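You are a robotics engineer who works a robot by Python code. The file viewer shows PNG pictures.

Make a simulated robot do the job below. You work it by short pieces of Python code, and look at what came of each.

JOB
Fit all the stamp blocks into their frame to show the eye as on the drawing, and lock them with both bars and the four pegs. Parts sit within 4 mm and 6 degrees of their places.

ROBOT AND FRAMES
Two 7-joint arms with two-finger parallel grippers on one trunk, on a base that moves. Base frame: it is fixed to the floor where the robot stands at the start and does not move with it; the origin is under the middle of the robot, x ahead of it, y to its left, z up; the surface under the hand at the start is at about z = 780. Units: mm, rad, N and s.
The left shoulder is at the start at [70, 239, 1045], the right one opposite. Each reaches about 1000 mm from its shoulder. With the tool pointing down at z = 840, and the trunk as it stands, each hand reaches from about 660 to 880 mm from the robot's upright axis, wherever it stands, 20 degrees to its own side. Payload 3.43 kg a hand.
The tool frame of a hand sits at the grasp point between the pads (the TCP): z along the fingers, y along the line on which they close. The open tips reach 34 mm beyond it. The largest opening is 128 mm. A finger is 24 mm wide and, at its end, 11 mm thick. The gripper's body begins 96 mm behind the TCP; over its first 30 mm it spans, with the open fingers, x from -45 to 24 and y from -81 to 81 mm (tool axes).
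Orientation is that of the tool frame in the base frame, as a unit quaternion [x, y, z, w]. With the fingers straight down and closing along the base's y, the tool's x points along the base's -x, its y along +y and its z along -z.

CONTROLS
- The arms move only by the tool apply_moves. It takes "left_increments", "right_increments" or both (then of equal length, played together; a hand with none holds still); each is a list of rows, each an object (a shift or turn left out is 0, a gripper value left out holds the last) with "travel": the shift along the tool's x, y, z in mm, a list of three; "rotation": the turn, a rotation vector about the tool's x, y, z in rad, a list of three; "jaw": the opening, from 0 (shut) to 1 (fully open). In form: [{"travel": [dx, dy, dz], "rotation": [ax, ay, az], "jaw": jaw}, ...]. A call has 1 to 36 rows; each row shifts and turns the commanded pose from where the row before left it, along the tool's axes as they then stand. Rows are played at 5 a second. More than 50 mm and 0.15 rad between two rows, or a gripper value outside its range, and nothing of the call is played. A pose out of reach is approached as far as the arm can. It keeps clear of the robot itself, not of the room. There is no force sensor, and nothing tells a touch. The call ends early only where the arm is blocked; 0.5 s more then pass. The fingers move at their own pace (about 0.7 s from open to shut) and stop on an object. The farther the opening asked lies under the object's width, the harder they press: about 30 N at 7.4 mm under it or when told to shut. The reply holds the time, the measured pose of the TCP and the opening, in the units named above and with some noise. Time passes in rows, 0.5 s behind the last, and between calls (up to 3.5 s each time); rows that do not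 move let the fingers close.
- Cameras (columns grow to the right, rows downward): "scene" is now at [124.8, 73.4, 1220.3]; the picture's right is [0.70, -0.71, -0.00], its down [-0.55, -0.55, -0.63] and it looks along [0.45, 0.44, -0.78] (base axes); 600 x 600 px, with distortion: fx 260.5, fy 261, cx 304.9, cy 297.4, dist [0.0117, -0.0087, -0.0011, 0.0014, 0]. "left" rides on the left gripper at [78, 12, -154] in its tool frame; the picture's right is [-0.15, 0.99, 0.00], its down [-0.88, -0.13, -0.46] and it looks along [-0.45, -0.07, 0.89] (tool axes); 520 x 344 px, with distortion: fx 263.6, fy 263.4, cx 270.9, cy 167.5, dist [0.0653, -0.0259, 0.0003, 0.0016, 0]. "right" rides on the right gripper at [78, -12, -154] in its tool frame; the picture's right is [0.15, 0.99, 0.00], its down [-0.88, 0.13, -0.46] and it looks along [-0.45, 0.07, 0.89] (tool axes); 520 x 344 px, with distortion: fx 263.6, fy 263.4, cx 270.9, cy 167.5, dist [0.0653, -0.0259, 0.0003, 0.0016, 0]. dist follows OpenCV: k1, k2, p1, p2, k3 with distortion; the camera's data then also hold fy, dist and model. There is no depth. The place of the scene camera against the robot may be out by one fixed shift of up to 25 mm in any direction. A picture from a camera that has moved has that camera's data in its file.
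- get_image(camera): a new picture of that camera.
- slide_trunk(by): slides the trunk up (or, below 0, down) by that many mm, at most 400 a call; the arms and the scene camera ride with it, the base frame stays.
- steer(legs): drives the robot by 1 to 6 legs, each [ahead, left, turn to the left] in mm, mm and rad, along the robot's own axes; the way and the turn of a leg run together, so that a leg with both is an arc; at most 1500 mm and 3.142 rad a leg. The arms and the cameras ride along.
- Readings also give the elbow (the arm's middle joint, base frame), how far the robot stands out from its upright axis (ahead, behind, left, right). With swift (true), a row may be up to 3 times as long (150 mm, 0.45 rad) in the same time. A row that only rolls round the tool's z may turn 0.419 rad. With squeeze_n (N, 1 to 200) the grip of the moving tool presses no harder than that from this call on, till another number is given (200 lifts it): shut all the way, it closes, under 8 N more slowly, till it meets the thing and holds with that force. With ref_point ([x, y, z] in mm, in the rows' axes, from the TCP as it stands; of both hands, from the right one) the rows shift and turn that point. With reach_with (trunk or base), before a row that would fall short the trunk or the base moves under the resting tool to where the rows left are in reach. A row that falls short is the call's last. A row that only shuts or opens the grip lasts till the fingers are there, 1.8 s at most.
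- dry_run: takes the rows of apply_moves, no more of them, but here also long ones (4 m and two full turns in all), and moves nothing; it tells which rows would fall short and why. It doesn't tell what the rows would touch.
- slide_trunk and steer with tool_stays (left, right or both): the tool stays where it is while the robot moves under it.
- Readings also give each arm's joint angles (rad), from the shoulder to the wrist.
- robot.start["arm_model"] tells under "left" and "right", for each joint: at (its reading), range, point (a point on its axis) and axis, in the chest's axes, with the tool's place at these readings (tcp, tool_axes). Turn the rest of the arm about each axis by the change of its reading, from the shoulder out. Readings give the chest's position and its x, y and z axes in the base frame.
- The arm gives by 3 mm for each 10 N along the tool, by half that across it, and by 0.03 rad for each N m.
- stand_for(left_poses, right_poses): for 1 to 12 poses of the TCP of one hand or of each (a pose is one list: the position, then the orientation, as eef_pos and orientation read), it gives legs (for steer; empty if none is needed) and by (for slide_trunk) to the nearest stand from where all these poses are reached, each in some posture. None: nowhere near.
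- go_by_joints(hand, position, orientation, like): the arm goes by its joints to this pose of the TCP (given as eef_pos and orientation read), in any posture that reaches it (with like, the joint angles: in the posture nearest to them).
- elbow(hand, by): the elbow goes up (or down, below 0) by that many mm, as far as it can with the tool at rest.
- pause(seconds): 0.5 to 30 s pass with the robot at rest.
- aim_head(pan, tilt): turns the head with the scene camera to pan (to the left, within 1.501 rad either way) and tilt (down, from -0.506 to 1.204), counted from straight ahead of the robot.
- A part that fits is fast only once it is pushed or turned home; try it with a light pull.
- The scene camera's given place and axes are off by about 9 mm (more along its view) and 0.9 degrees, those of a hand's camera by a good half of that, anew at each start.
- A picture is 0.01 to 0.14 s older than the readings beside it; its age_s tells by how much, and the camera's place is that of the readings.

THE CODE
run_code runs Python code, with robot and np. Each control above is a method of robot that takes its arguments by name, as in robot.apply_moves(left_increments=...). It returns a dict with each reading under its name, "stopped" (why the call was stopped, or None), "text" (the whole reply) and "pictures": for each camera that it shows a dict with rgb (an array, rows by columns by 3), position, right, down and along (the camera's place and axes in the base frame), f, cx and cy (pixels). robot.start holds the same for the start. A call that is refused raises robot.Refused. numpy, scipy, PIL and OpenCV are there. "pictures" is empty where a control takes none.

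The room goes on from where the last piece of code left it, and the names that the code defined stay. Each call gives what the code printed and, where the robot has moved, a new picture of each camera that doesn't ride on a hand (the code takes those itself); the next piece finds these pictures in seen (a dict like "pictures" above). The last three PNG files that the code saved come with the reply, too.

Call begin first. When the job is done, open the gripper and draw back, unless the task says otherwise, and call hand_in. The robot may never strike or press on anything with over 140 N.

Request:
begin()

```text
The code runs in /workdir/runs/start0.
time: 0.0
left_eef_pos: [382.1, 532.2, 1111.4]
left_orientation: [0.001, 1.0, 0.0, -0.001]
left_gripper_width: 128.3
left_joint angles: [0.182, 2.077, 0.201, 1.836, 2.169, -1.784, 0.335]
left_elbow: [62.7, 612.8, 1262.8]
right_eef_pos: [433.3, 84.0, 1126.7]
right_orientation: [0.0, 1.0, -0.001, 0.0]
right_gripper_width: 128.0
right_joint angles: [1.93, 0.014, -1.084, 1.618, -1.15, 2.009, -1.353]
right_elbow: [467.2, -219.8, 1213.0]
trunk travel left (down, up): [-525.0, 415.0]
robot x, y, heading: [1.6, -1.4, -0.004]
stands out: [544.0, 299.0, 696.0, 309.0]
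chest position: [2.9, 2.5, 1044.7]
chest axes: [[1.0, 0.0, -0.0029], [0.0, 1.0, -0.0022], [0.0029, 0.0022, 1.0]]
head pan, tilt: [0.782, 0.885]
at 0 s; pictures: scene
```

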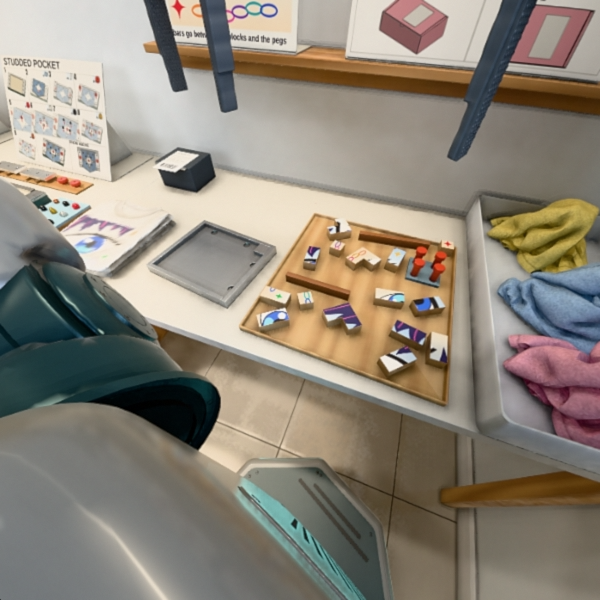

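```python
from PIL import Image
import cv2, json
print({k:(v if k not in('pictures','text') else '...') for k,v in robot.start.items()})
def save(pic,name,scale=1):
    im=Image.fromarray(pic['rgb'])
    if scale!=1: im=im.resize((int(im.width*scale),int(im.height*scale)),Image.LANCZOS)
    im.save(name)
P={}
for c in ['scene','left','right']:
    r=robot.get_image(camera=c)
    P[c]=r['pictures'][c]
    print({k:v for k,v in P[c].items() if k!='rgb'})
    save(P[c],c+'.png',2)
print(r['text'])
```

```text
{'stopped': None, 'text': '...', 'time': 0.0, 'left_eef_pos': [382.1, 532.2, 1111.4], 'left_orientation': [0.001, 1.0, 0.0, -0.001], 'left_gripper_width': 128.3, 'left_joint angles': [0.182, 2.077, 0.201, 1.836, 2.169, -1.784, 0.335], 'left_elbow': [62.7, 612.8, 1262.8], 'right_eef_pos': [433.3, 84.0, 1126.7], 'right_orientation': [0.0, 1.0, -0.001, 0.0], 'right_gripper_width': 128.0, 'right_joint angles': [1.93, 0.014, -1.084, 1.618, -1.15, 2.009, -1.353], 'right_elbow': [467.2, -219.8, 1213.0], 'trunk travel left (down, up)': [-525.0, 415.0], 'robot x, y, heading': [1.6, -1.4, -0.004], 'stands out': [544.0, 299.0, 696.0, 309.0], 'chest position': [2.9, 2.5, 1044.7], 'chest axes': [[1.0, 0.0, -0.0029], [0.0, 1.0, -0.0022], [0.0029, 0.0022, 1.0]], 'head pan, tilt': [0.782, 0.885], 'pictures': '...', 'arm_model': {'left': {'at': [0.18204, 2.07764, 0.20141, 1.83539, 2.16927, -1.78355, 0.3358], 'range': [[-1.15192, 2.96706], [-0.40143, 2.56563], [-2.56563, 2.56563], [0.03491, 2.51327], [-2.86234, 2.86234], [-2.00713, 2.00713], [-3.00197, 3.00197]], 'point': [[66.9, 161.0, 0.9], [66.9, 237.1, 1.1], [55.5, 349.3, 62.7], [59.1, 608.0, 217.8], [163.5, 599.9, 259.0], [374.5, 526.0, 308.0], [374.8, 526.2, 253.0]], 'axis': [[0.0, -1.0, -0.0022], [0.9829, -0.0004, 0.1839], [0.0893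, -0.8732, -0.4791], [0.3541, 0.4774, -0.8042], [-0.9219, 0.3228, -0.2143], [-0.3294, -0.9442, -0.005], [-0.0048, -0.0037, 1.0]], 'slides': [False, False, False, False, False, False, False], 'tcp': [375.7, 526.9, 72.0], 'tool_axes': [[-1.0, 0.0, -0.0048], [0.0, 1.0, 0.0037], [0.0048, 0.0037, -1.0]]}, 'right': {'at': [1.92999, 0.01396, -1.08402, 1.61792, -1.14947, 2.00905, -1.35315], 'range': [[-1.15192, 2.96706], [-0.40143, 2.56563], [-2.56563, 2.56563], [0.03491, 2.51327], [-2.86234, 2.86234], [-2.00713, 2.00713], [-3.00197, 3.00197]], 'point': [[66.9, -165.6, 0.2], [66.9, -241.8, 0.0], [187.1, -243.7, 45.5], [462.5, -219.3, 166.2], [471.4, -123.4, 224.4], [426.1, 78.6, 322.1], [426.4, 78.8, 267.1]], 'axis': [[0.0, -1.0, -0.0022], [0.3543, 0.0021, -0.9351], [0.935, -0.0148, 0.3542], [-0.3193, -0.4695, 0.8232], [-0.198, 0.8825, 0.4266], [-0.9763, -0.2164, -0.0053], [0.0047, 0.0035, -1.0]], 'slides': [False, False, False, False, False, False, False], 'tcp': [427.2, 79.5, 86.1], 'tool_axes': [[-1.0, -0.0005, -0.0047], [-0.0006, 1.0, 0.0035], [0.0047, 0.0035, -1.0]]}}}
{'position': array([ 124.8,   73.4, 1220.3]), 'right': array([ 7.044e-01, -7.098e-01, -5.000e-04]), 'down': array([-0.5512, -0.5466, -0.6304]), 'along': array([ 0.4472,  0.4444, -0.7762]), 'f': 260.5, 'cx': 304.9, 'cy': 297.4, 'fy': 261.0, 'dist': array([ 0.0117, -0.0087, -0.0011,  0.0014,  0.    ]), 'model': 'radial', 'age_s': 0.03}
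{'position': array([ 303.2,  542.8, 1264.4]), 'right': array([ 1.469e-01,  9.891e-01, -6.000e-04]), 'down': array([ 0.8808, -0.1305,  0.4551]), 'along': array([ 0.4501, -0.0673, -0.8904]), 'f': 263.6, 'cx': 270.9, 'cy': 167.5, 'fy': 263.4, 'dist': array([ 0.0653, -0.0259,  0.0003,  0.0016,  0.    ]), 'model': 'radial', 'age_s': 0.03}
{'position': array([ 355.9,   72.9, 1281.2]), 'right': array([-0.1462,  0.9892, -0.0016]), 'down': array([0.8807, 0.1309, 0.4551]), 'along': array([ 0.4504,  0.0652, -0.8904]), 'f': 263.6, 'cx': 270.9, 'cy': 167.5, 'fy': 263.4, 'dist': array([ 0.0653, -0.0259,  0.0003,  0.0016,  0.    ]), 'model': 'radial', 'age_s': 0.052}
taken
at 0 s; pictures: scene.png, left.png, right.png
```

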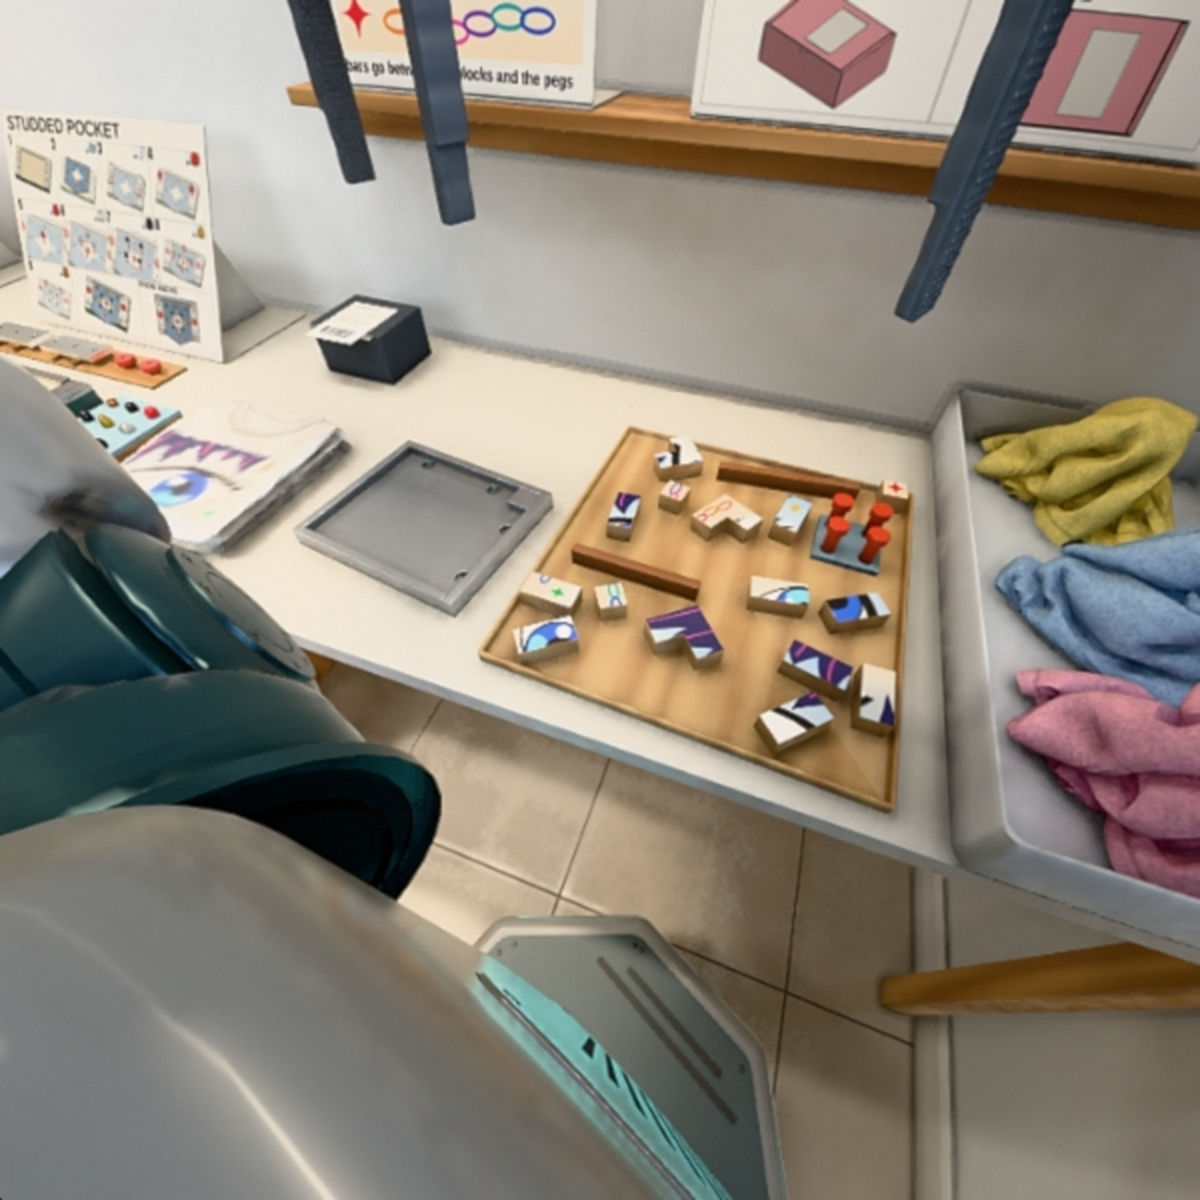

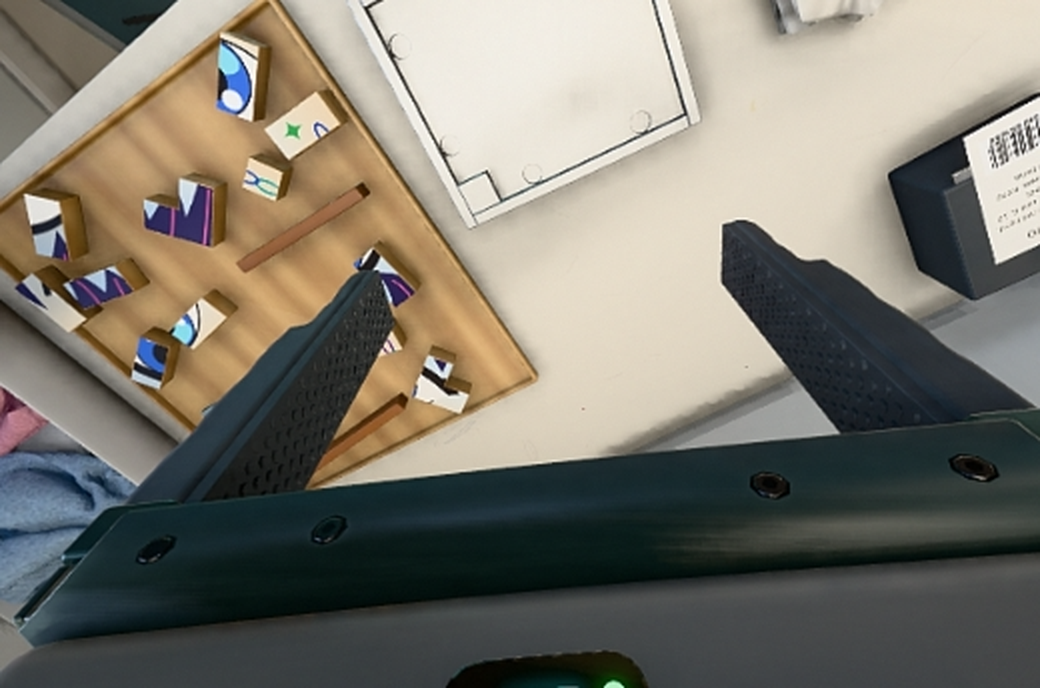

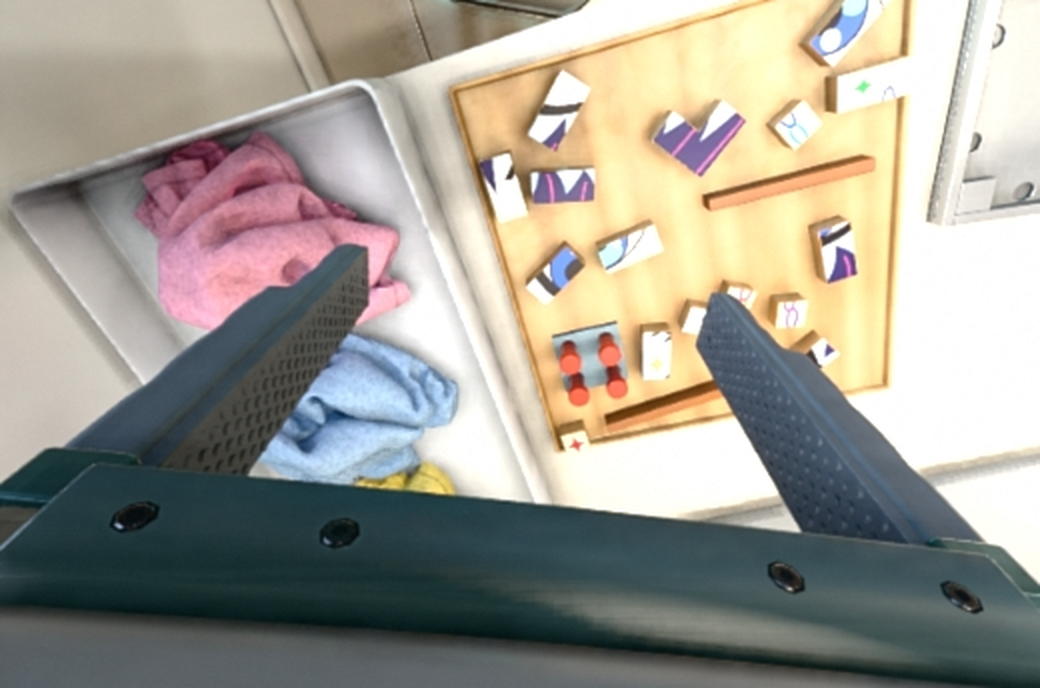

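```python
r=robot.aim_head(pan=0.85,tilt=0.2)
print(r['text'])
p=robot.get_image(camera='scene')['pictures']['scene']
save(p,'scene.png',2)
```

```text
time: 1.5
left_eef_pos: [381.9, 531.9, 1111.2]
left_orientation: [0.001, 1.0, -0.001, -0.001]
left_gripper_width: 128.3
left_joint angles: [0.182, 2.077, 0.201, 1.836, 2.169, -1.784, 0.337]
left_elbow: [62.7, 612.8, 1262.8]
right_eef_pos: [433.1, 83.8, 1126.9]
right_orientation: [0.0, 1.0, -0.001, 0.0]
right_gripper_width: 128.0
right_joint angles: [1.93, 0.014, -1.084, 1.618, -1.148, 2.011, -1.353]
right_elbow: [467.2, -219.8, 1213.0]
trunk travel left (down, up): [-525.0, 415.0]
robot x, y, heading: [1.6, -1.4, -0.004]
stands out: [544.0, 299.0, 697.0, 309.0]
chest position: [2.9, 2.5, 1044.7]
chest axes: [[1.0, 0.0, -0.0029], [0.0, 1.0, -0.0022], [0.0029, 0.0022, 1.0]]
head pan, tilt: [0.85, 0.201]
at 1 s; pictures: scene, scene.png
```

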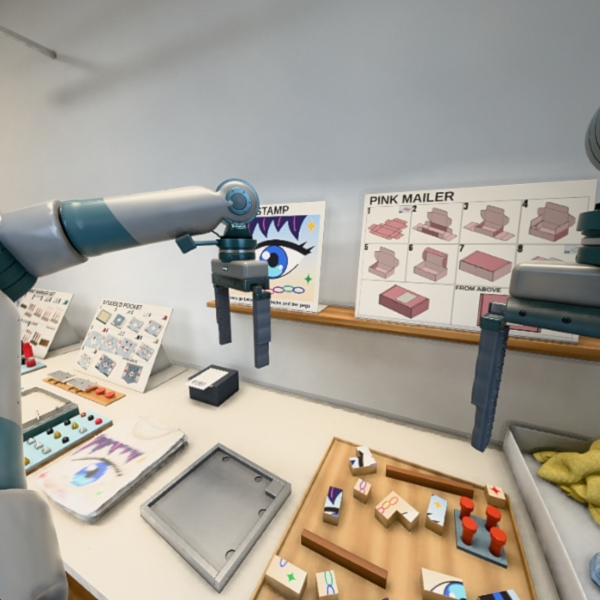

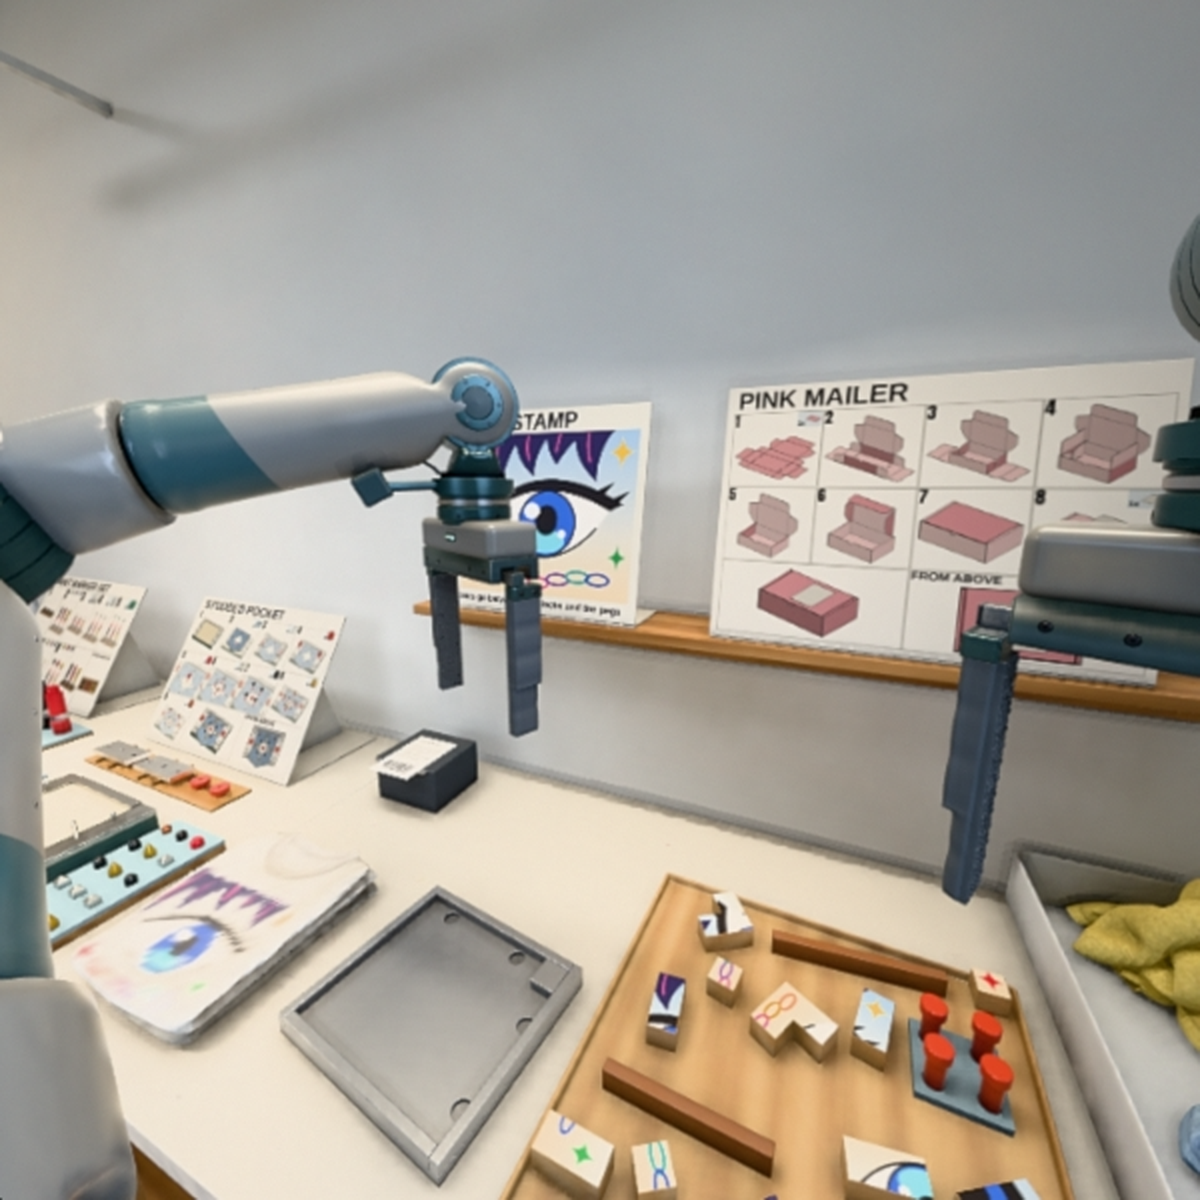

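```python
from scipy.spatial.transform import Rotation as Rot
np.set_printoptions(precision=3,suppress=True,linewidth=150)
def Kd(pic):
    return np.array([[pic['f'],0,pic['cx']],[0,pic.get('fy',pic['f']),pic['cy']],[0,0,1.]]),np.array(pic['dist'],float)
def Rc(pic):
    M=np.array([pic['right'],pic['down'],pic['along']],float).T
    u,s,vt=np.linalg.svd(M); return u@vt
def rays(pic,uv):
    K,d=Kd(pic); uv=np.array(uv,float).reshape(-1,1,2)
    n=cv2.undistortPointsIter(uv,K,d,None,None,(cv2.TERM_CRITERIA_COUNT|cv2.TERM_CRITERIA_EPS,50,1e-9)).reshape(-1,2)
    v=np.c_[n,np.ones(len(n))]@Rc(pic).T
    return v/np.linalg.norm(v,axis=1,keepdims=True)
def onz(pic,uv,z):
    v=rays(pic,uv); o=np.array(pic['position'],float)
    return o+v*((z-o[2])/v[:,2:3])
def proj(pic,X):
    K,d=Kd(pic); X=np.array(X,float).reshape(-1,3)
    c=(X-pic['position'])@Rc(pic)
    x=c[:,0]/c[:,2]; y=c[:,1]/c[:,2]; r2=x*x+y*y
    k=1+d[0]*r2+d[1]*r2*r2+d[4]*r2**3
    xd=x*k+2*d[2]*x*y+d[3]*(r2+2*x*x); yd=y*k+d[2]*(r2+2*y*y)+2*d[3]*x*y
    return np.c_[K[0,0]*xd+K[0,2],K[1,1]*yd+K[1,2]]
def tri(obs):
    A=np.zeros((3,3));b=np.zeros(3)
    for pic,uv in obs:
        v=rays(pic,uv)[0];M=np.eye(3)-np.outer(v,v);A+=M;b+=M@pic['position']
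    X=np.linalg.solve(A,b)
    return X,[float(np.linalg.norm(proj(pic,X)[0]-uv)) for pic,uv in obs]
s=P['scene']
print('table edge',onz(s,np.array([[300,640],[600,750],[950,875]])/2,780))
print('tray',onz(s,np.array([[482,655],[630,428],[912,482],[893,810]])/2,790))
print('frame',onz(s,np.array([[297,530],[410,442],[552,493],[453,607]])/2,795))
print('wall',onz(s,np.array([[470,345],[900,430]])/2,780))
print('frame L',onz(P['left'],np.array([[472,228],[700,122]])/2,795))
print('tray R',onz(P['right'],np.array([[452,88],[560,450],[888,385]])/2,790))
print(tri([(s,np.array([630,428])/2),(P['right'],np.array([888,385])/2),(P['left'],np.array([537,379])/2)]))
```

```text
table edge [[114.52  507.375 780.   ]
 [248.149 208.315 780.   ]
 [365.687 -48.65  780.   ]]
tray [[231.6   354.977 790.   ]
 [611.059 515.66  790.   ]
 [776.702 175.703 790.   ]
 [374.708   5.232 790.   ]]
frame [[181.292 644.658 795.   ]
 [367.788 702.633 795.   ]
 [434.937 483.234 795.   ]
 [244.283 420.372 795.   ]]
wall [[607.433 902.224 780.   ]
 [892.889 242.989 780.   ]]
frame L [[423.764 460.839 795.   ]
 [365.642 663.947 795.   ]]
tray R [[386.038   0.591 790.   ]
 [751.249 152.096 790.   ]
 [609.378 483.789 790.   ]]
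(array([600.883, 494.263, 793.213]), [4.72850359300204, 7.806845880245543, 3.6410393864239814])
at 1 s; pictures: none, as the robot has not moved
```

```python
AM=robot.start['arm_model']
ST={'r':robot.start}
def upd(r):
    if 'left_eef_pos' in r: ST['r']=r
    return r
def pose(h,r=None):
    r=r or ST['r']
    return np.array(r[h+'_eef_pos'],float),Rot.from_quat(r[h+'_orientation']).as_matrix()
def Rdown(yaw):
    # yaw=0: tool x=-X, y=+Y, z=-Z ; turned by yaw about base z
    return Rot.from_euler('z',yaw).as_matrix()@np.diag([-1.,1,-1])
def fk(h,q,r=None,full=False):
    r=r or ST['r']; m=AM[h]
    R=np.eye(3);t=np.zeros(3);pts=[];axs=[]
    for i in range(7):
        a=np.array(m['axis'][i]);a=a/np.linalg.norm(a);p=np.array(m['point'][i])
        pts.append(R@p+t);axs.append(R@a)
        Ri=Rot.from_rotvec(a*(q[i]-m['at'][i])).as_matrix()
        t=R@(p-Ri@p)+t;R=R@Ri
    C=np.array(r['chest axes']).T;c=np.array(r['chest position'])
    p=C@(R@np.array(m['tcp'])+t)+c; Rt=C@R@np.array(m['tool_axes']).T
    if full: return p,Rt,np.array(pts)@C.T+c,np.array(axs)@C.T
    return p,Rt
print(fk('left',ST['r']['left_joint angles'],full=True))
def rows_to(p0,R0,p1,R1,step=40,astep=0.12,jaw=None):
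    rv=Rot.from_matrix(R0.T@R1).as_rotvec()
    n=max(1,int(np.ceil(max(np.linalg.norm(p1-p0)/step,np.linalg.norm(rv)/astep))))
    rows=[];R=R0
    for i in range(n):
        row={'travel':[float(x) for x in R.T@(p1-p0)/n],'rotation':[float(x) for x in rv/n]}
        if jaw is not None: row['jaw']=float(jaw)
        rows.append(row);R=R@Rot.from_rotvec(rv/n).as_matrix()
    return rows
p0,R0=pose('left')
for tgt in [(305,560,830),(490,260,830),(400,80,830),(720,170,830)]:
    r=robot.dry_run(left_increments=rows_to(p0,R0,np.array(tgt,float),Rdown(0.4),step=400,astep=2))
    print(tgt,r['text'])
print(r.keys())
r=robot.stand_for(left_poses=[list(t)+list(Rot.from_matrix(Rdown(0.4)).as_quat()) for t in [(305,560,830),(490,260,830),(400,80,830),(720,170,830),(240,350,830),(600,480,830)]])
print(r['text'])
```

```text
(array([ 378.651,  529.599, 1114.026]), array([[-1.   ,  0.001,  0.001],
       [ 0.001,  1.   ,  0.001],
       [-0.001,  0.001, -1.   ]]), array([[  69.803,  163.502, 1045.052],
       [  69.803,  239.602, 1045.084],
       [  58.597,  351.978, 1106.4  ],
       [  62.688,  611.122, 1260.747],
       [ 167.232,  603.088, 1301.593],
       [ 378.377,  529.231, 1350.032],
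       [ 378.461,  529.307, 1295.031]]), array([[-0.   , -1.   ,  0.   ],
       [ 0.983,  0.   ,  0.181],
       [ 0.088, -0.875, -0.477],
       [ 0.351,  0.475, -0.807],
       [-0.923,  0.323, -0.212],
       [-0.33 , -0.944, -0.002],
       [-0.001, -0.001,  1.   ]]))
(305, 560, 830) every row is in reach
(490, 260, 830) every row is in reach
(400, 80, 830) left hand would fall short: row 2 (row 2: the arm would meet the other arm; short by 141.0 mm and 0.105 rad; another posture of the arm reaches the last pose; with reach_with the robot looks for a place from which the rows are in reach)
(720, 170, 830) left hand would fall short: row 2 (row 2: joint 1, 2 at its end (1 is at the shoulder); short by 93.0 mm and 0.07 rad; another posture of the arm reaches the last pose; with reach_with the robot looks for a place from which the rows are in reach)
dict_keys(['stopped', 'text', 'left hand would fall short', 'pictures'])
legs: [[75.0, -150.0, 0.0]]
by: 200.0
at 1 s; pictures: scene
```

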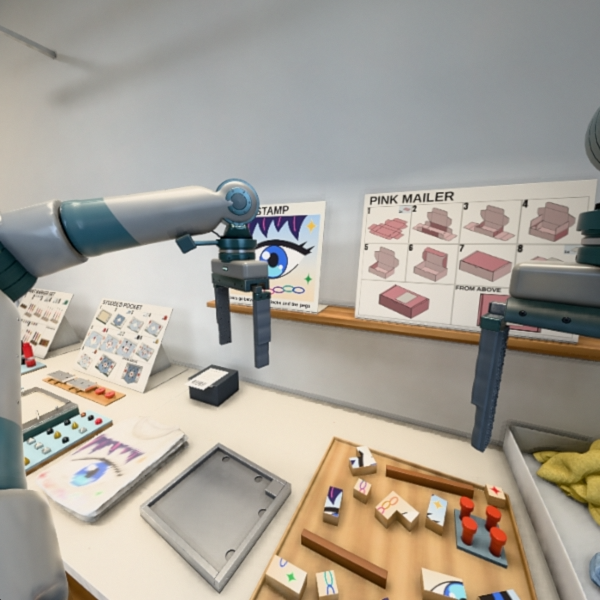

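```python
from scipy.optimize import least_squares
def ik(h,p,R,q0,r=None,wreg=0.02):
    rg=np.array(AM[h]['range']);mid=rg.mean(1);half=(rg[:,1]-rg[:,0])/2
    def f(q):
        pp,RR=fk(h,q,r)
        return np.r_[(pp-p),200*Rot.from_matrix(R.T@RR).as_rotvec(),2*((q-mid)/half)**4,wreg*(q-q0)]
    s=least_squares(f,np.clip(q0,rg[:,0]+1e-3,rg[:,1]-1e-3),bounds=(rg[:,0],rg[:,1]),max_nfev=60)
    return s.x,np.linalg.norm(s.fun[:6]),np.minimum(s.x-rg[:,0],rg[:,1]-s.x)
q0=np.array(ST['r']['left_joint angles'])
import time
t0=time.time()
for dz,dx,dy in [(0,0,0),(150,0,0),(250,0,0),(200,60,-130)]:
    rr=dict(ST['r']);rr['chest position']=list(np.array(rr['chest position'])+[dx,dy,dz])
    print(dz,dx,dy)
    for t in [(305,560,830),(490,260,830),(400,80,830),(720,170,830),(270,350,830),(600,480,830),(305,560,950),(400,80,950)]:
        q,e,m=ik('left',np.array(t,float),Rdown(0.4),q0,rr)
        print('  ',t,q,round(e,1),m[:6].min().round(2),fk('left',q,rr,True)[2][3].round())
print(time.time()-t0)
```

```text
0 0 0
   (305, 560, 830) [ 0.63   1.991 -0.874  2.248  1.72  -1.21   0.759] 0.0 0.26 [  -3.  641. 1180.]
   (490, 260, 830) [-0.913  2.38   0.75   2.175  1.801 -1.057  1.559] 0.0 0.19 [ 342.  519. 1225.]
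   (400, 80, 830) [-1.152  2.566  1.174  2.392  1.689 -1.092  2.128] 33.2 0.0 [ 418.  448. 1186.]
   (720, 170, 830) [-1.152  2.566  0.963  1.595  1.91  -1.002  1.256] 60.2 0.0 [ 419.  450. 1180.]
   (270, 350, 830) [-0.278  2.029  0.064  2.513  1.878 -1.102  1.297] 53.2 0.0 [ 154.  623. 1220.]
   (600, 480, 830) [-0.873  2.245  0.502  1.604  2.016 -1.111  0.773] 0.0 0.28 [ 302.  565. 1203.]
   (305, 560, 950) [ 0.631  2.097 -0.589  2.174  1.979 -1.424  0.666] 0.0 0.34 [ -26.  619. 1222.]
   (400, 80, 950) [-1.152  2.566  1.551  2.294  1.967 -1.429  2.1  ] 18.1 0.0 [ 415.  446. 1198.]
150 0 0
   (305, 560, 830) [ 0.328  1.823 -0.983  2.186  1.387 -0.911  0.915] 0.0 0.33 [  61.  661. 1277.]
   (490, 260, 830) [-1.152  2.525  0.545  2.115  1.486 -0.744  1.753] 0.1 0.0 [ 409.  474. 1316.]
   (400, 80, 830) [-1.152  2.566  0.701  2.395  1.291 -0.641  2.181] 90.0 0.0 [ 419.  455. 1323.]
   (720, 170, 830) [-1.152  2.566  0.649  1.735  1.82  -0.561  1.328] 115.3 0.0 [ 418.  456. 1322.]
   (270, 350, 830) [ 1.444  1.402 -2.009  2.513  1.215 -1.257  1.552] 33.0 0.0 [ 168.  657. 1169.]
   (600, 480, 830) [-1.134  2.34   0.386  1.548  2.034 -0.77   0.76 ] 0.0 0.02 [ 361.  539. 1297.]
   (305, 560, 950) [ 0.605  1.961 -0.93   2.25   1.652 -1.152  0.785] 0.0 0.26 [   7.  646. 1320.]
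   (400, 80, 950) [-1.152  2.566  1.074  2.403  1.61  -1.     2.136] 41.0 0.0 [ 419.  449. 1333.]
250 0 0
   (305, 560, 830) [ 0.15   1.641 -0.96   2.053  1.192 -0.833  0.99 ] 0.0 0.46 [  88.  669. 1301.]
   (490, 260, 830) [ 0.914  0.863 -1.357  1.985  1.07  -1.469  1.502] 0.0 0.53 [ 314.  544. 1116.]
   (400, 80, 830) [ 1.123  0.491 -1.762  2.139  1.018 -1.463  2.118] 0.0 0.37 [ 421.  413. 1119.]
   (720, 170, 830) [-1.152  2.566  0.496  1.8    1.704 -0.362  1.421] 175.2 0.0 [ 417.  460. 1418.]
   (270, 350, 830) [ 0.513  1.308 -1.335  2.475  0.771 -1.311  1.644] 0.0 0.04 [ 146.  645. 1175.]
   (600, 480, 830) [ 1.041  1.002 -1.374  1.42   1.327 -1.279  0.826] 0.0 0.73 [ 295.  583. 1170.]
   (305, 560, 950) [ 0.394  1.849 -0.998  2.204  1.43  -0.948  0.891] 0.0 0.31 [  51.  659. 1386.]
   (400, 80, 950) [-1.152  2.566  0.757  2.401  1.341 -0.695  2.171] 79.8 0.0 [ 419.  454. 1424.]
200 60 -130
   (305, 560, 830) [ 0.381  1.864 -1.305  1.858  1.642 -0.637  0.407] 0.0 0.65 [ 103.  529. 1335.]
   (490, 260, 830) [ 0.985  1.24  -1.42   2.149  1.187 -1.339  1.34 ] 0.0 0.36 [ 274.  504. 1155.]
   (400, 80, 830) [ 1.078  0.871 -1.683  2.47   0.99  -1.524  2.031] 0.1 0.04 [ 393.  416. 1100.]
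   (720, 170, 830) [-1.152  2.566  0.403  1.715  1.908 -0.486  1.171] 66.4 0.0 [ 477.  332. 1367.]
   (270, 350, 830) [ 0.167  1.798 -1.16   2.454  0.833 -0.811  1.43 ] 0.0 0.06 [ 131.  534. 1314.]
   (600, 480, 830) [ 0.783  1.205 -0.96   1.424  1.334 -1.397  0.556] 0.0 0.61 [ 269.  500. 1132.]
   (305, 560, 950) [ 0.848  2.021 -1.368  1.958  1.691 -1.036  0.337] 0.0 0.55 [  16.  509. 1354.]
   (400, 80, 950) [-1.119  2.493  0.747  2.513  1.444 -0.965  2.128] 21.5 0.0 [ 459.  351. 1378.]
5.108531713485718
at 1 s; pictures: none, as the robot has not moved
```

```python
qs=np.array([0.9,0.9,-1.35,1.98,1.07,-1.45,1.5])
for dz,dx,dy in [(250,0,0),(320,0,0),(250,-40,-80),(200,-40,-120)]:
    rr=dict(ST['r']);rr['chest position']=list(np.array(rr['chest position'])+[dx,dy,dz])
    print(dz,dx,dy)
    for t in [(305,560,830),(220,620,830),(490,260,830),(400,80,830),(720,170,830),(270,350,830),(600,480,830),(305,560,950),(400,80,950),(270,350,930)]:
        q,e,m=ik('left',np.array(t,float),Rdown(0.4),qs,rr)
        print('  ',t,q,round(e,1),m[:6].min().round(2),fk('left',q,rr,True)[2][3].round())
```

```text
250 0 0
   (305, 560, 830) [ 0.158  1.641 -0.968  2.053  1.192 -0.834  0.989] 0.0 0.46 [  88.  669. 1301.]
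   (220, 620, 830) [ 0.077  1.813 -1.184  2.02   1.218 -0.484  0.896] 0.0 0.49 [  76.  663. 1369.]
   (490, 260, 830) [ 1.096  0.873 -1.604  1.985  1.123 -1.339  1.57 ] 0.0 0.53 [ 336.  547. 1157.]
   (400, 80, 830) [ 1.123  0.491 -1.762  2.139  1.018 -1.463  2.118] 0.0 0.37 [ 421.  413. 1119.]
   (720, 170, 830) [ 1.229  0.367 -1.565  1.07   1.342 -1.318  1.132] 0.0 0.69 [ 458.  363. 1157.]
   (270, 350, 830) [ 0.514  1.308 -1.337  2.475  0.771 -1.31   1.645] 0.0 0.04 [ 146.  645. 1175.]
   (600, 480, 830) [ 1.081  1.005 -1.44   1.42   1.351 -1.252  0.832] 0.0 0.75 [ 298.  584. 1178.]
   (305, 560, 950) [ 0.399  1.848 -1.001  2.204  1.43  -0.95   0.891] 0.0 0.31 [  51.  659. 1386.]
   (400, 80, 950) [ 1.452  0.477 -1.798  2.296  1.302 -1.433  2.25 ] 0.0 0.22 [ 461.  408. 1241.]
   (270, 350, 930) [ 1.443  1.402 -2.008  2.513  1.215 -1.257  1.552] 33.0 0.0 [ 168.  657. 1269.]
320 0 0
   (305, 560, 830) [ 0.135  1.498 -1.006  1.922  1.097 -0.808  0.987] 0.0 0.59 [  95.  665. 1309.]
   (220, 620, 830) [ 0.021  1.654 -1.162  1.889  1.112 -0.481  0.945] 0.0 0.62 [  83.  669. 1371.]
   (490, 260, 830) [ 0.923  0.824 -1.53   1.856  1.013 -1.289  1.504] 0.0 0.66 [ 322.  532. 1176.]
   (400, 80, 830) [ 0.939  0.488 -1.703  2.004  0.879 -1.444  2.001] 0.0 0.51 [ 385.  412. 1129.]
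   (720, 170, 830) [ 1.102  0.293 -1.472  0.894  1.238 -1.262  1.031] 0.0 0.69 [ 445.  332. 1178.]
   (270, 350, 830) [ 0.333  1.216 -1.264  2.315  0.66  -1.238  1.594] 0.0 0.2 [ 137.  631. 1200.]
   (600, 480, 830) [ 0.935  0.925 -1.355  1.282  1.286 -1.181  0.772] 0.0 0.83 [ 302.  563. 1203.]
   (305, 560, 950) [ 0.203  1.74  -0.954  2.128  1.283 -0.855  0.966] 0.0 0.39 [  79.  666. 1414.]
   (400, 80, 950) [ 1.258  0.486 -1.786  2.216  1.13  -1.46   2.186] 0.0 0.3 [ 442.  412. 1237.]
   (270, 350, 930) [ 0.904  1.346 -1.69   2.513  0.855 -1.266  1.687] 5.8 0.0 [ 167.  650. 1284.]
250 -40 -80
   (305, 560, 830) [ 0.208  1.605 -0.925  1.779  1.434 -0.864  0.64 ] 0.0 0.73 [  51.  589. 1288.]
   (220, 620, 830) [ 0.244  1.752 -1.214  1.738  1.638 -0.596  0.395] 0.0 0.78 [  30.  587. 1343.]
   (490, 260, 830) [ 1.08   0.967 -1.531  1.828  1.201 -1.295  1.307] 0.0 0.69 [ 269.  494. 1169.]
   (400, 80, 830) [ 1.117  0.686 -1.7    2.106  1.05  -1.407  1.887] 0.0 0.41 [ 344.  406. 1137.]
   (720, 170, 830) [ 1.224  0.377 -1.497  0.83   1.367 -1.314  0.867] 0.0 0.69 [ 416.  287. 1158.]
   (270, 350, 830) [ 0.409  1.437 -1.135  2.296  0.955 -1.149  1.362] 0.0 0.22 [  77.  580. 1221.]
   (600, 480, 830) [ 1.101  0.943 -1.397  1.07   1.43  -1.256  0.525] 0.0 0.75 [ 280.  488. 1175.]
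   (305, 560, 950) [ 0.432  1.791 -0.968  1.92   1.592 -1.012  0.596] 0.0 0.59 [  18.  584. 1364.]
   (400, 80, 950) [ 1.445  0.702 -1.769  2.26   1.316 -1.419  1.987] 0.0 0.25 [ 374.  412. 1245.]
   (270, 350, 930) [ 0.367  1.571 -0.86   2.449  1.179 -1.263  1.339] 0.0 0.06 [  58.  588. 1280.]
200 -40 -120
   (305, 560, 830) [ 0.353  1.69  -1.012  1.734  1.586 -0.907  0.479] 0.0 0.78 [  38.  548. 1273.]
   (220, 620, 830) [ 0.534  1.813 -1.374  1.676  1.764 -0.741  0.203] 0.0 0.75 [  -1.  543. 1310.]
   (490, 260, 830) [ 1.182  1.065 -1.547  1.866  1.294 -1.326  1.232] 0.0 0.65 [ 248.  479. 1156.]
   (400, 80, 830) [ 1.23   0.799 -1.71   2.2    1.148 -1.41   1.853] 0.0 0.31 [ 332.  404. 1133.]
   (720, 170, 830) [ 1.309  0.476 -1.551  0.925  1.444 -1.351  0.862] 0.0 0.66 [ 412.  287. 1143.]
   (270, 350, 830) [ 0.198  1.592 -0.85   2.311  1.112 -1.091  1.243] 0.0 0.2 [  54.  548. 1234.]
   (600, 480, 830) [ 1.202  0.995 -1.444  1.039  1.491 -1.311  0.442] 0.0 0.7 [ 274.  461. 1155.]
   (305, 560, 950) [ 0.562  1.838 -0.988  1.832  1.699 -1.123  0.441] 0.0 0.68 [  -1.  540. 1328.]
   (400, 80, 950) [ 1.573  0.815 -1.77   2.313  1.438 -1.425  1.908] 0.0 0.2 [ 347.  410. 1239.]
   (270, 350, 930) [ 0.195  1.794 -0.662  2.42   1.363 -1.103  1.203] 0.0 0.09 [  41.  542. 1324.]
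at 1 s; pictures: none, as the robot has not moved
```

```python
def shot(c,name=None,scale=2):
    r=robot.get_image(camera=c);p=r['pictures'][c]
    if name: save(p,name,scale)
    return p
r=upd(robot.slide_trunk(by=280));print(r['text'])
r=upd(robot.aim_head(pan=0.95,tilt=0.45));pD=shot('scene','a.png',2)
r=upd(robot.aim_head(pan=-1.45,tilt=1.0));shot('scene','b.png',1);
```

```text
time: 5.4
left_eef_pos: [383.8, 532.7, 1391.3]
left_orientation: [0.001, 1.0, -0.001, -0.001]
left_gripper_width: 128.3
left_joint angles: [0.182, 2.077, 0.202, 1.834, 2.169, -1.784, 0.335]
left_elbow: [63.4, 610.6, 1541.6]
right_eef_pos: [434.3, 85.0, 1406.2]
right_orientation: [0.0, 1.0, -0.001, 0.0]
right_gripper_width: 128.0
right_joint angles: [1.929, 0.014, -1.084, 1.62, -1.148, 2.009, -1.351]
right_elbow: [466.3, -217.8, 1488.0]
trunk travel left (down, up): [-805.0, 135.0]
robot x, y, heading: [1.6, -1.4, -0.004]
stands out: [545.0, 299.0, 697.0, 308.0]
chest position: [3.9, 3.3, 1323.1]
chest axes: [[1.0, 0.0, -0.003], [0.0, 1.0, -0.0023], [0.003, 0.0023, 1.0]]
head pan, tilt: [0.85, 0.201]
at 9 s; pictures: scene, a.png, b.png
```

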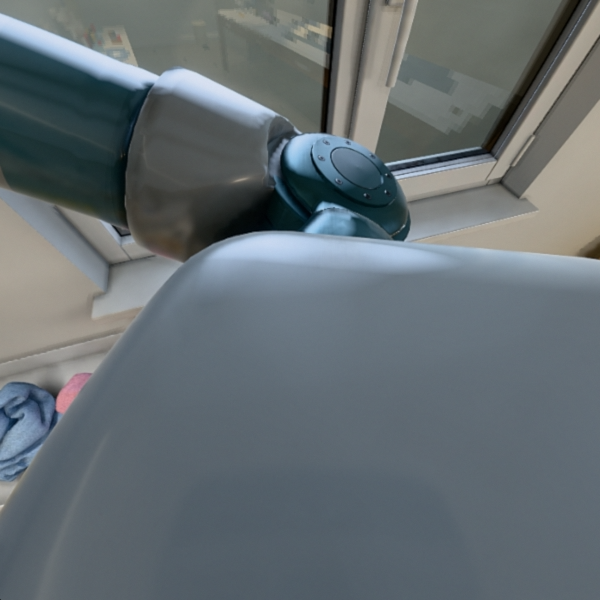

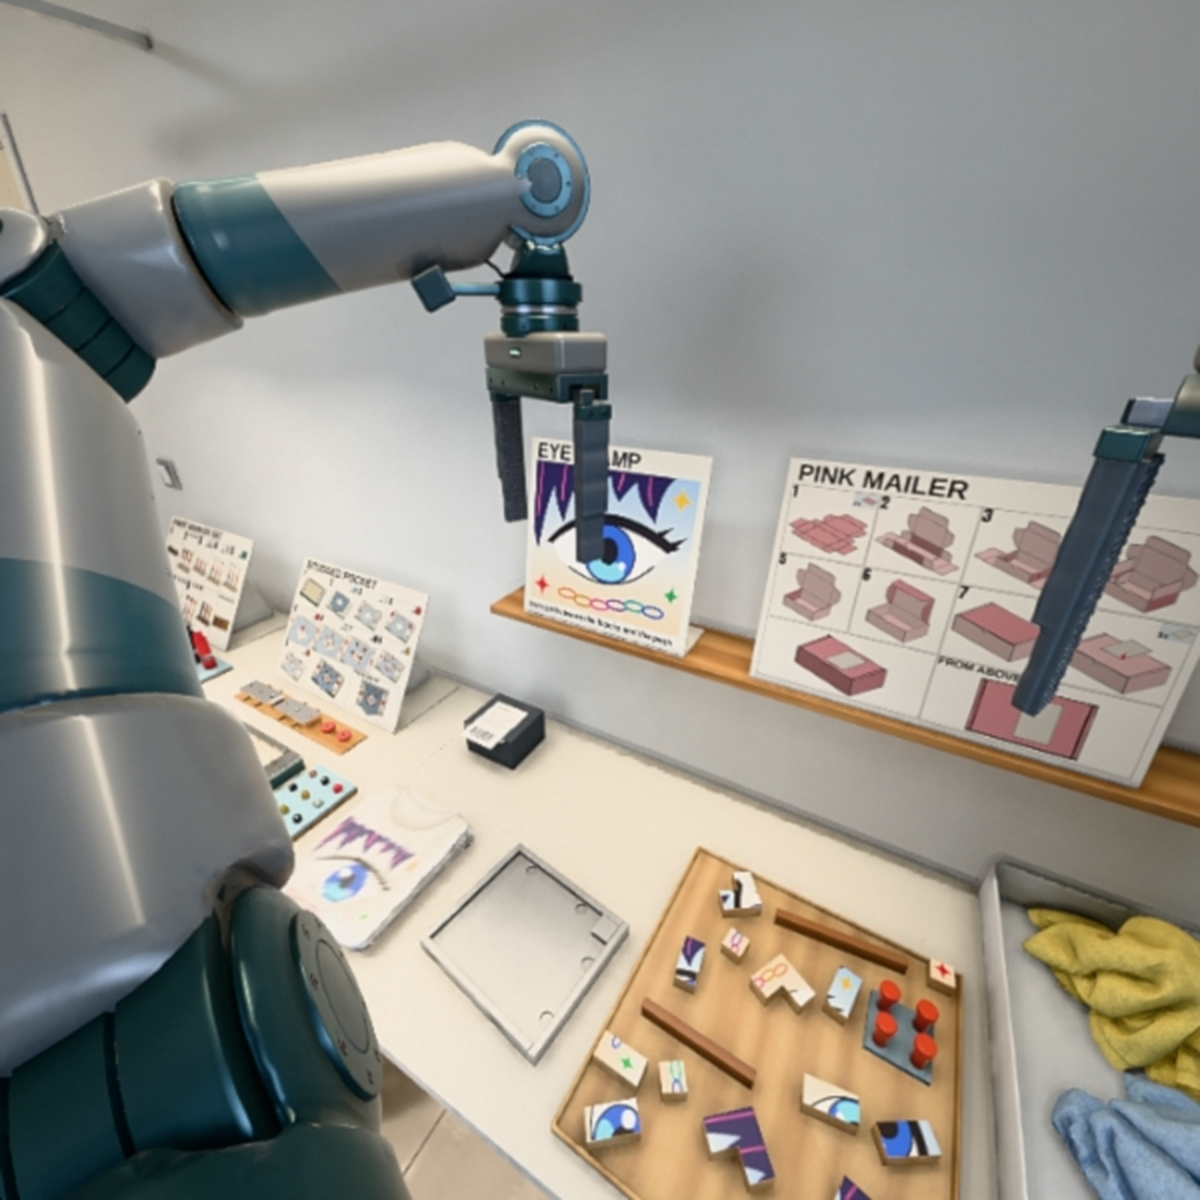

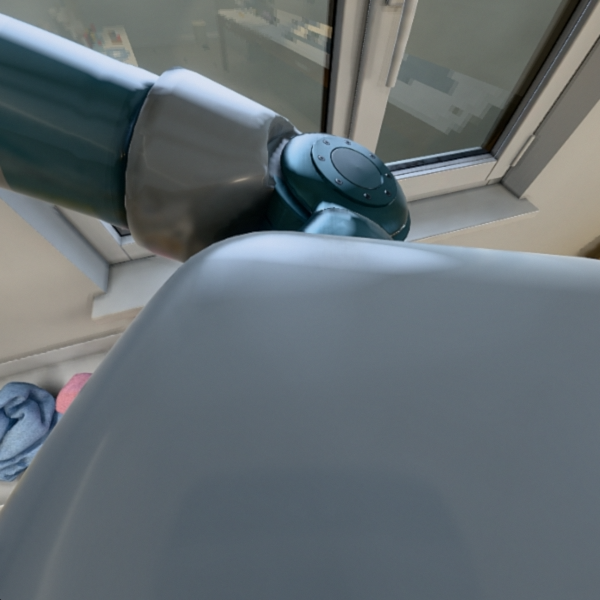

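```python
pb=seen['scene']
n=np.array([0.913,0.408]);t=np.array([-0.408,0.913])
def uv(X): X=np.atleast_2d(X);return np.c_[X[:,:2]@n,X[:,:2]@t,X[:,2]]
for z in (780,860): print(uv(onz(pb,[[0,362],[120,330]],z)))
for z in (900,950,1000): print(uv(onz(pb,[[93,318],[538,210],[110,265],[500,183]],z)))
r=upd(robot.aim_head(pan=-0.6,tilt=0.75));pb2=shot('scene','b.png',2);
```

```text
[[ 765.887 -585.464  780.   ]
 [ 449.363 -592.221  780.   ]]
[[ 682.221 -531.275  860.   ]
 [ 401.412 -537.269  860.   ]]
[[ 445.48  -565.76   900.   ]
 [-953.18  -570.851  900.   ]
 [ 419.529 -739.924  900.   ]
 [-932.364 -736.047  900.   ]]
[[ 409.734 -526.664  950.   ]
 [-870.194 -531.323  950.   ]
 [ 385.987 -686.043  950.   ]
 [-851.145 -682.495  950.   ]]
[[ 373.989 -487.568 1000.   ]
 [-787.208 -491.795 1000.   ]
 [ 352.444 -632.163 1000.   ]
 [-769.925 -628.944 1000.   ]]
at 11 s; pictures: scene, b.png
```

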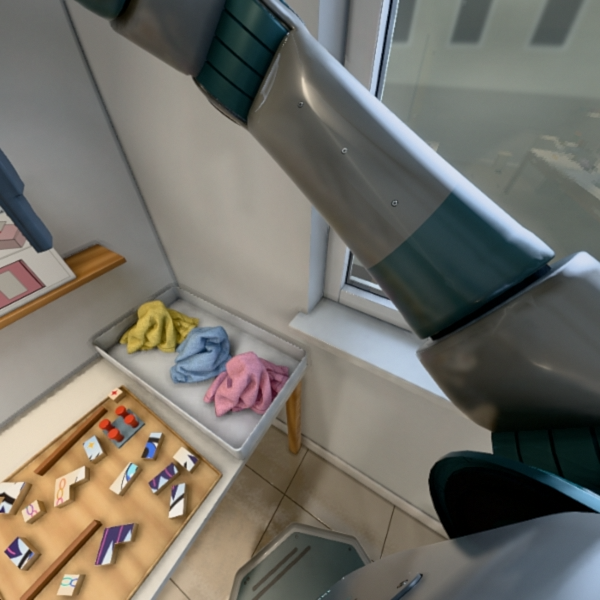

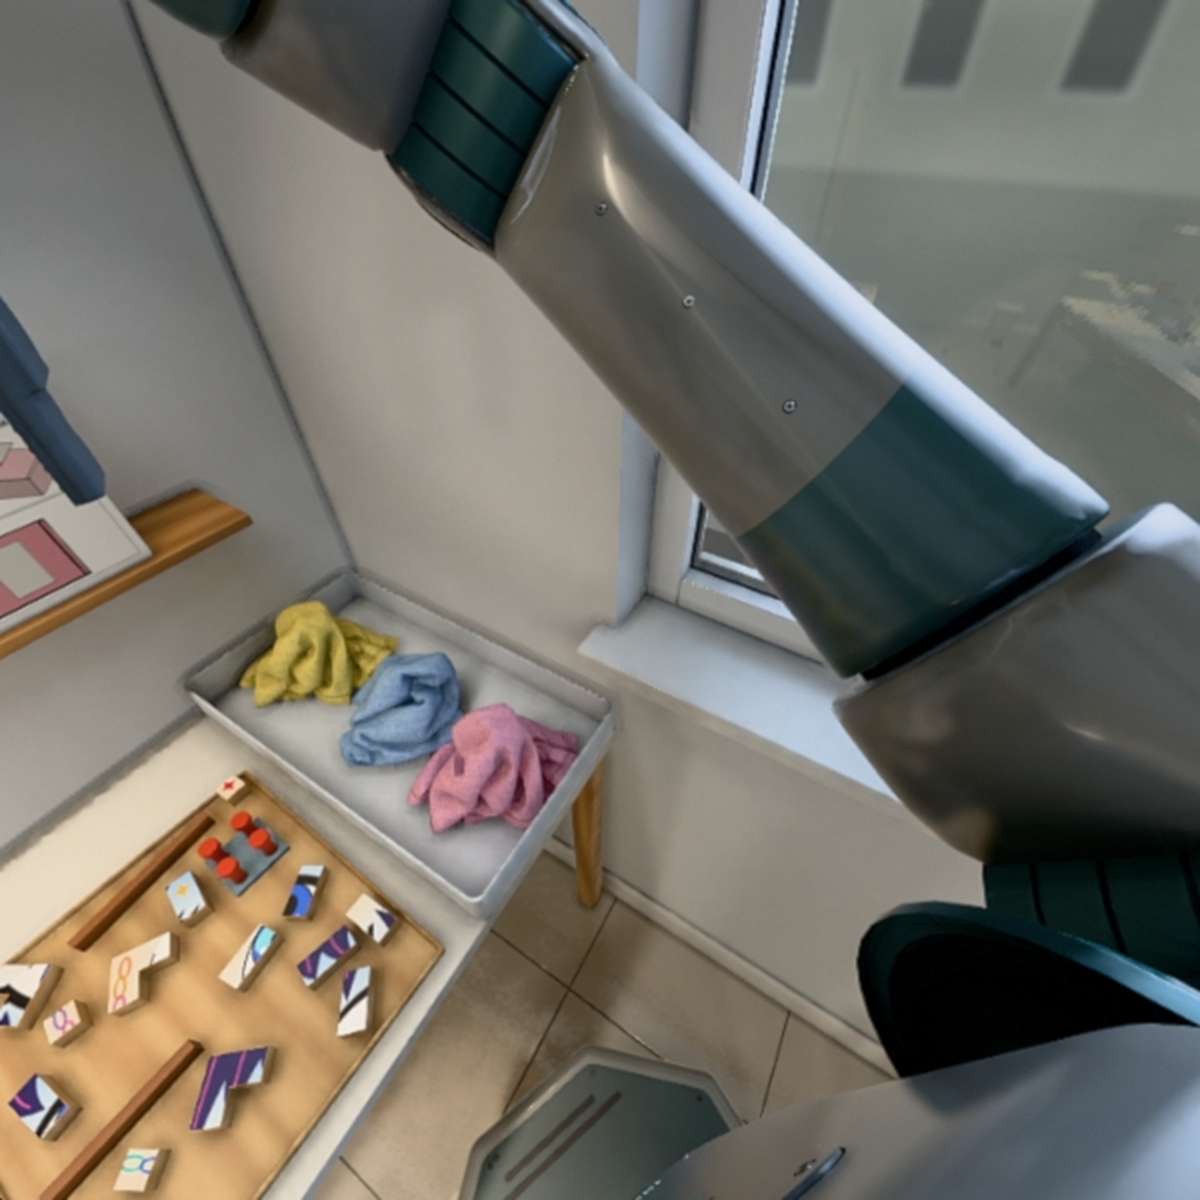

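```python
r=upd(robot.steer(legs=[[-55,-60,0]]));print(r['text'])
r=upd(robot.aim_head(pan=0.85,tilt=0.75));
```

```text
time: 12.6
left_eef_pos: [329.7, 475.5, 1390.0]
left_orientation: [0.0, 1.0, -0.002, -0.003]
left_gripper_width: 128.3
left_joint angles: [0.18, 2.077, 0.202, 1.831, 2.171, -1.785, 0.333]
left_elbow: [7.4, 551.0, 1542.2]
right_eef_pos: [378.8, 28.1, 1405.4]
right_orientation: [0.0, 1.0, -0.003, -0.003]
right_gripper_width: 128.0
right_joint angles: [1.93, 0.012, -1.084, 1.614, -1.148, 2.011, -1.354]
right_elbow: [411.7, -274.3, 1488.7]
trunk travel left (down, up): [-804.0, 136.0]
robot x, y, heading: [-54.8, -59.6, -0.003]
stands out: [546.0, 299.0, 699.0, 306.0]
chest position: [-50.1, -55.7, 1323.4]
chest axes: [[1.0, 0.0001, -0.0043], [-0.0001, 1.0, -0.0036], [0.0043, 0.0036, 1.0]]
head pan, tilt: [-0.6, 0.752]
at 15 s; pictures: scene
```

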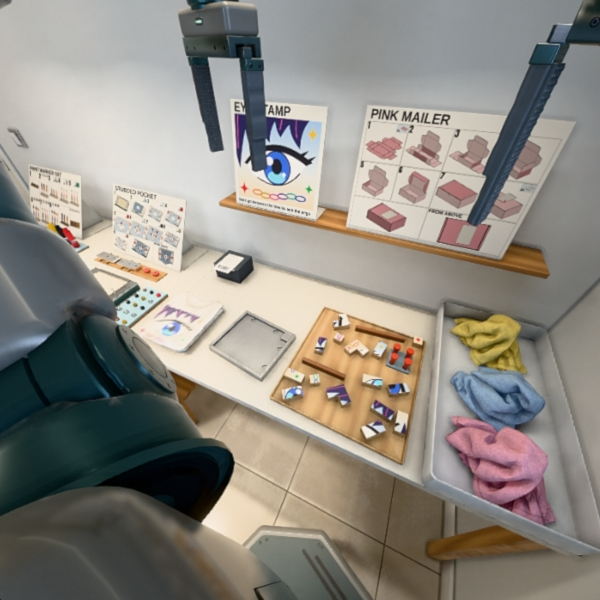

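```python
s3=seen['scene']
for nm,a,b in [('TL',(231,98),(535/2,436/2)),('TR',(328.5,106.5),(713/2,457/2)),('BR',(316,220),(682/2,657/2)),('BL',(236,207),(523/2,613/2))]:
    X,e=tri([(s3,a),(pD,b)]);print(nm,X,uv(X),e)
X,e=tri([(s3,(316,220)),(pD,(682/2,657/2)),(s,(593/2,108/2))]);print(X,uv(X),e)
X,e=tri([(s3,(219,201)),(pD,(490/2,606/2)),(s,(288/2,88/2))]);print('shelf corner',X,uv(X),e)
```

```text
TL [ 512.024  841.376 1417.68 ] [[ 810.759  559.271 1417.68 ]] [0.05825495943553773, 0.05003487123257816]
TR [ 648.936  598.7   1409.527] [[ 836.748  281.848 1409.527]] [0.5132161313402243, 0.48561821291811264]
BR [ 583.865  563.708 1138.601] [[ 763.062  276.448 1138.601]] [0.5380537692019138, 0.5720332367621275]
BL [ 494.535  899.768 1092.676] [[ 818.616  619.718 1092.676]] [0.04343222523354796, 0.04201588906448384]
[ 607.497  584.233 1120.664] [[ 793.012  285.546 1120.664]] [0.8164124444146752, 1.4505640458902462, 2.6324280249373717]
shelf corner [ 440.498  908.863 1123.68 ] [[ 772.991  650.069 1123.68 ]] [1.2529385731798608, 1.561033508578323, 3.0228844375847803]
at 15 s; pictures: none, as the robot has not moved
```

```python
YAW0=np.arctan2(0.408,0.913)
camL=np.array([78,12,-154.]);alongL=np.array([-0.45,-0.07,0.89])
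def move(h,p1,R1,step=40,astep=0.12,jaw=None,dry=False,**kw):
    p0,R0=pose(h)
    rows=rows_to(p0,R0,np.array(p1,float),R1,step,astep,jaw)
    if dry:
        return robot.dry_run(**{h+'_increments':rows[:36]})
    while rows:
        r=upd(robot.apply_moves(**{h+'_increments':rows[:36]},**kw));rows=rows[36:]
        if r['stopped']: print('STOPPED',r['stopped']);print(r['text']);break
    return r
Rv=Rdown(YAW0+0.07)@Rot.from_euler('y',0).as_matrix()
Rv=Rot.from_rotvec(-np.radians(55)*np.r_[t,0]).as_matrix()@Rv
print(Rv, Rv@alongL)
# ray to put the picture's centre on: pixel (275,110)
K,d=Kd(P['left']);p0,R0=pose('left',robot.start)
Rcl=R0.T@Rc(P['left'])
dirv=Rv@Rcl@np.array([0.02,-0.22,1]);dirv/=np.linalg.norm(dirv);print(dirv)
cam=np.array([560,732,1265.])-dirv*430
pv=cam-Rv@camL;print(pv,uv(pv))
print(move('left',pv,Rv,dry=True)['text'])
```

```text
[[-0.494 -0.444  0.748]
 [-0.297  0.894  0.334]
 [-0.817 -0.057 -0.574]] [ 0.919  0.369 -0.139]
[ 0.857  0.383 -0.345]
[ 350.533  631.261 1389.439] [[ 577.591  433.324 1389.439]]
every row is in reach
at 15 s; pictures: scene
```

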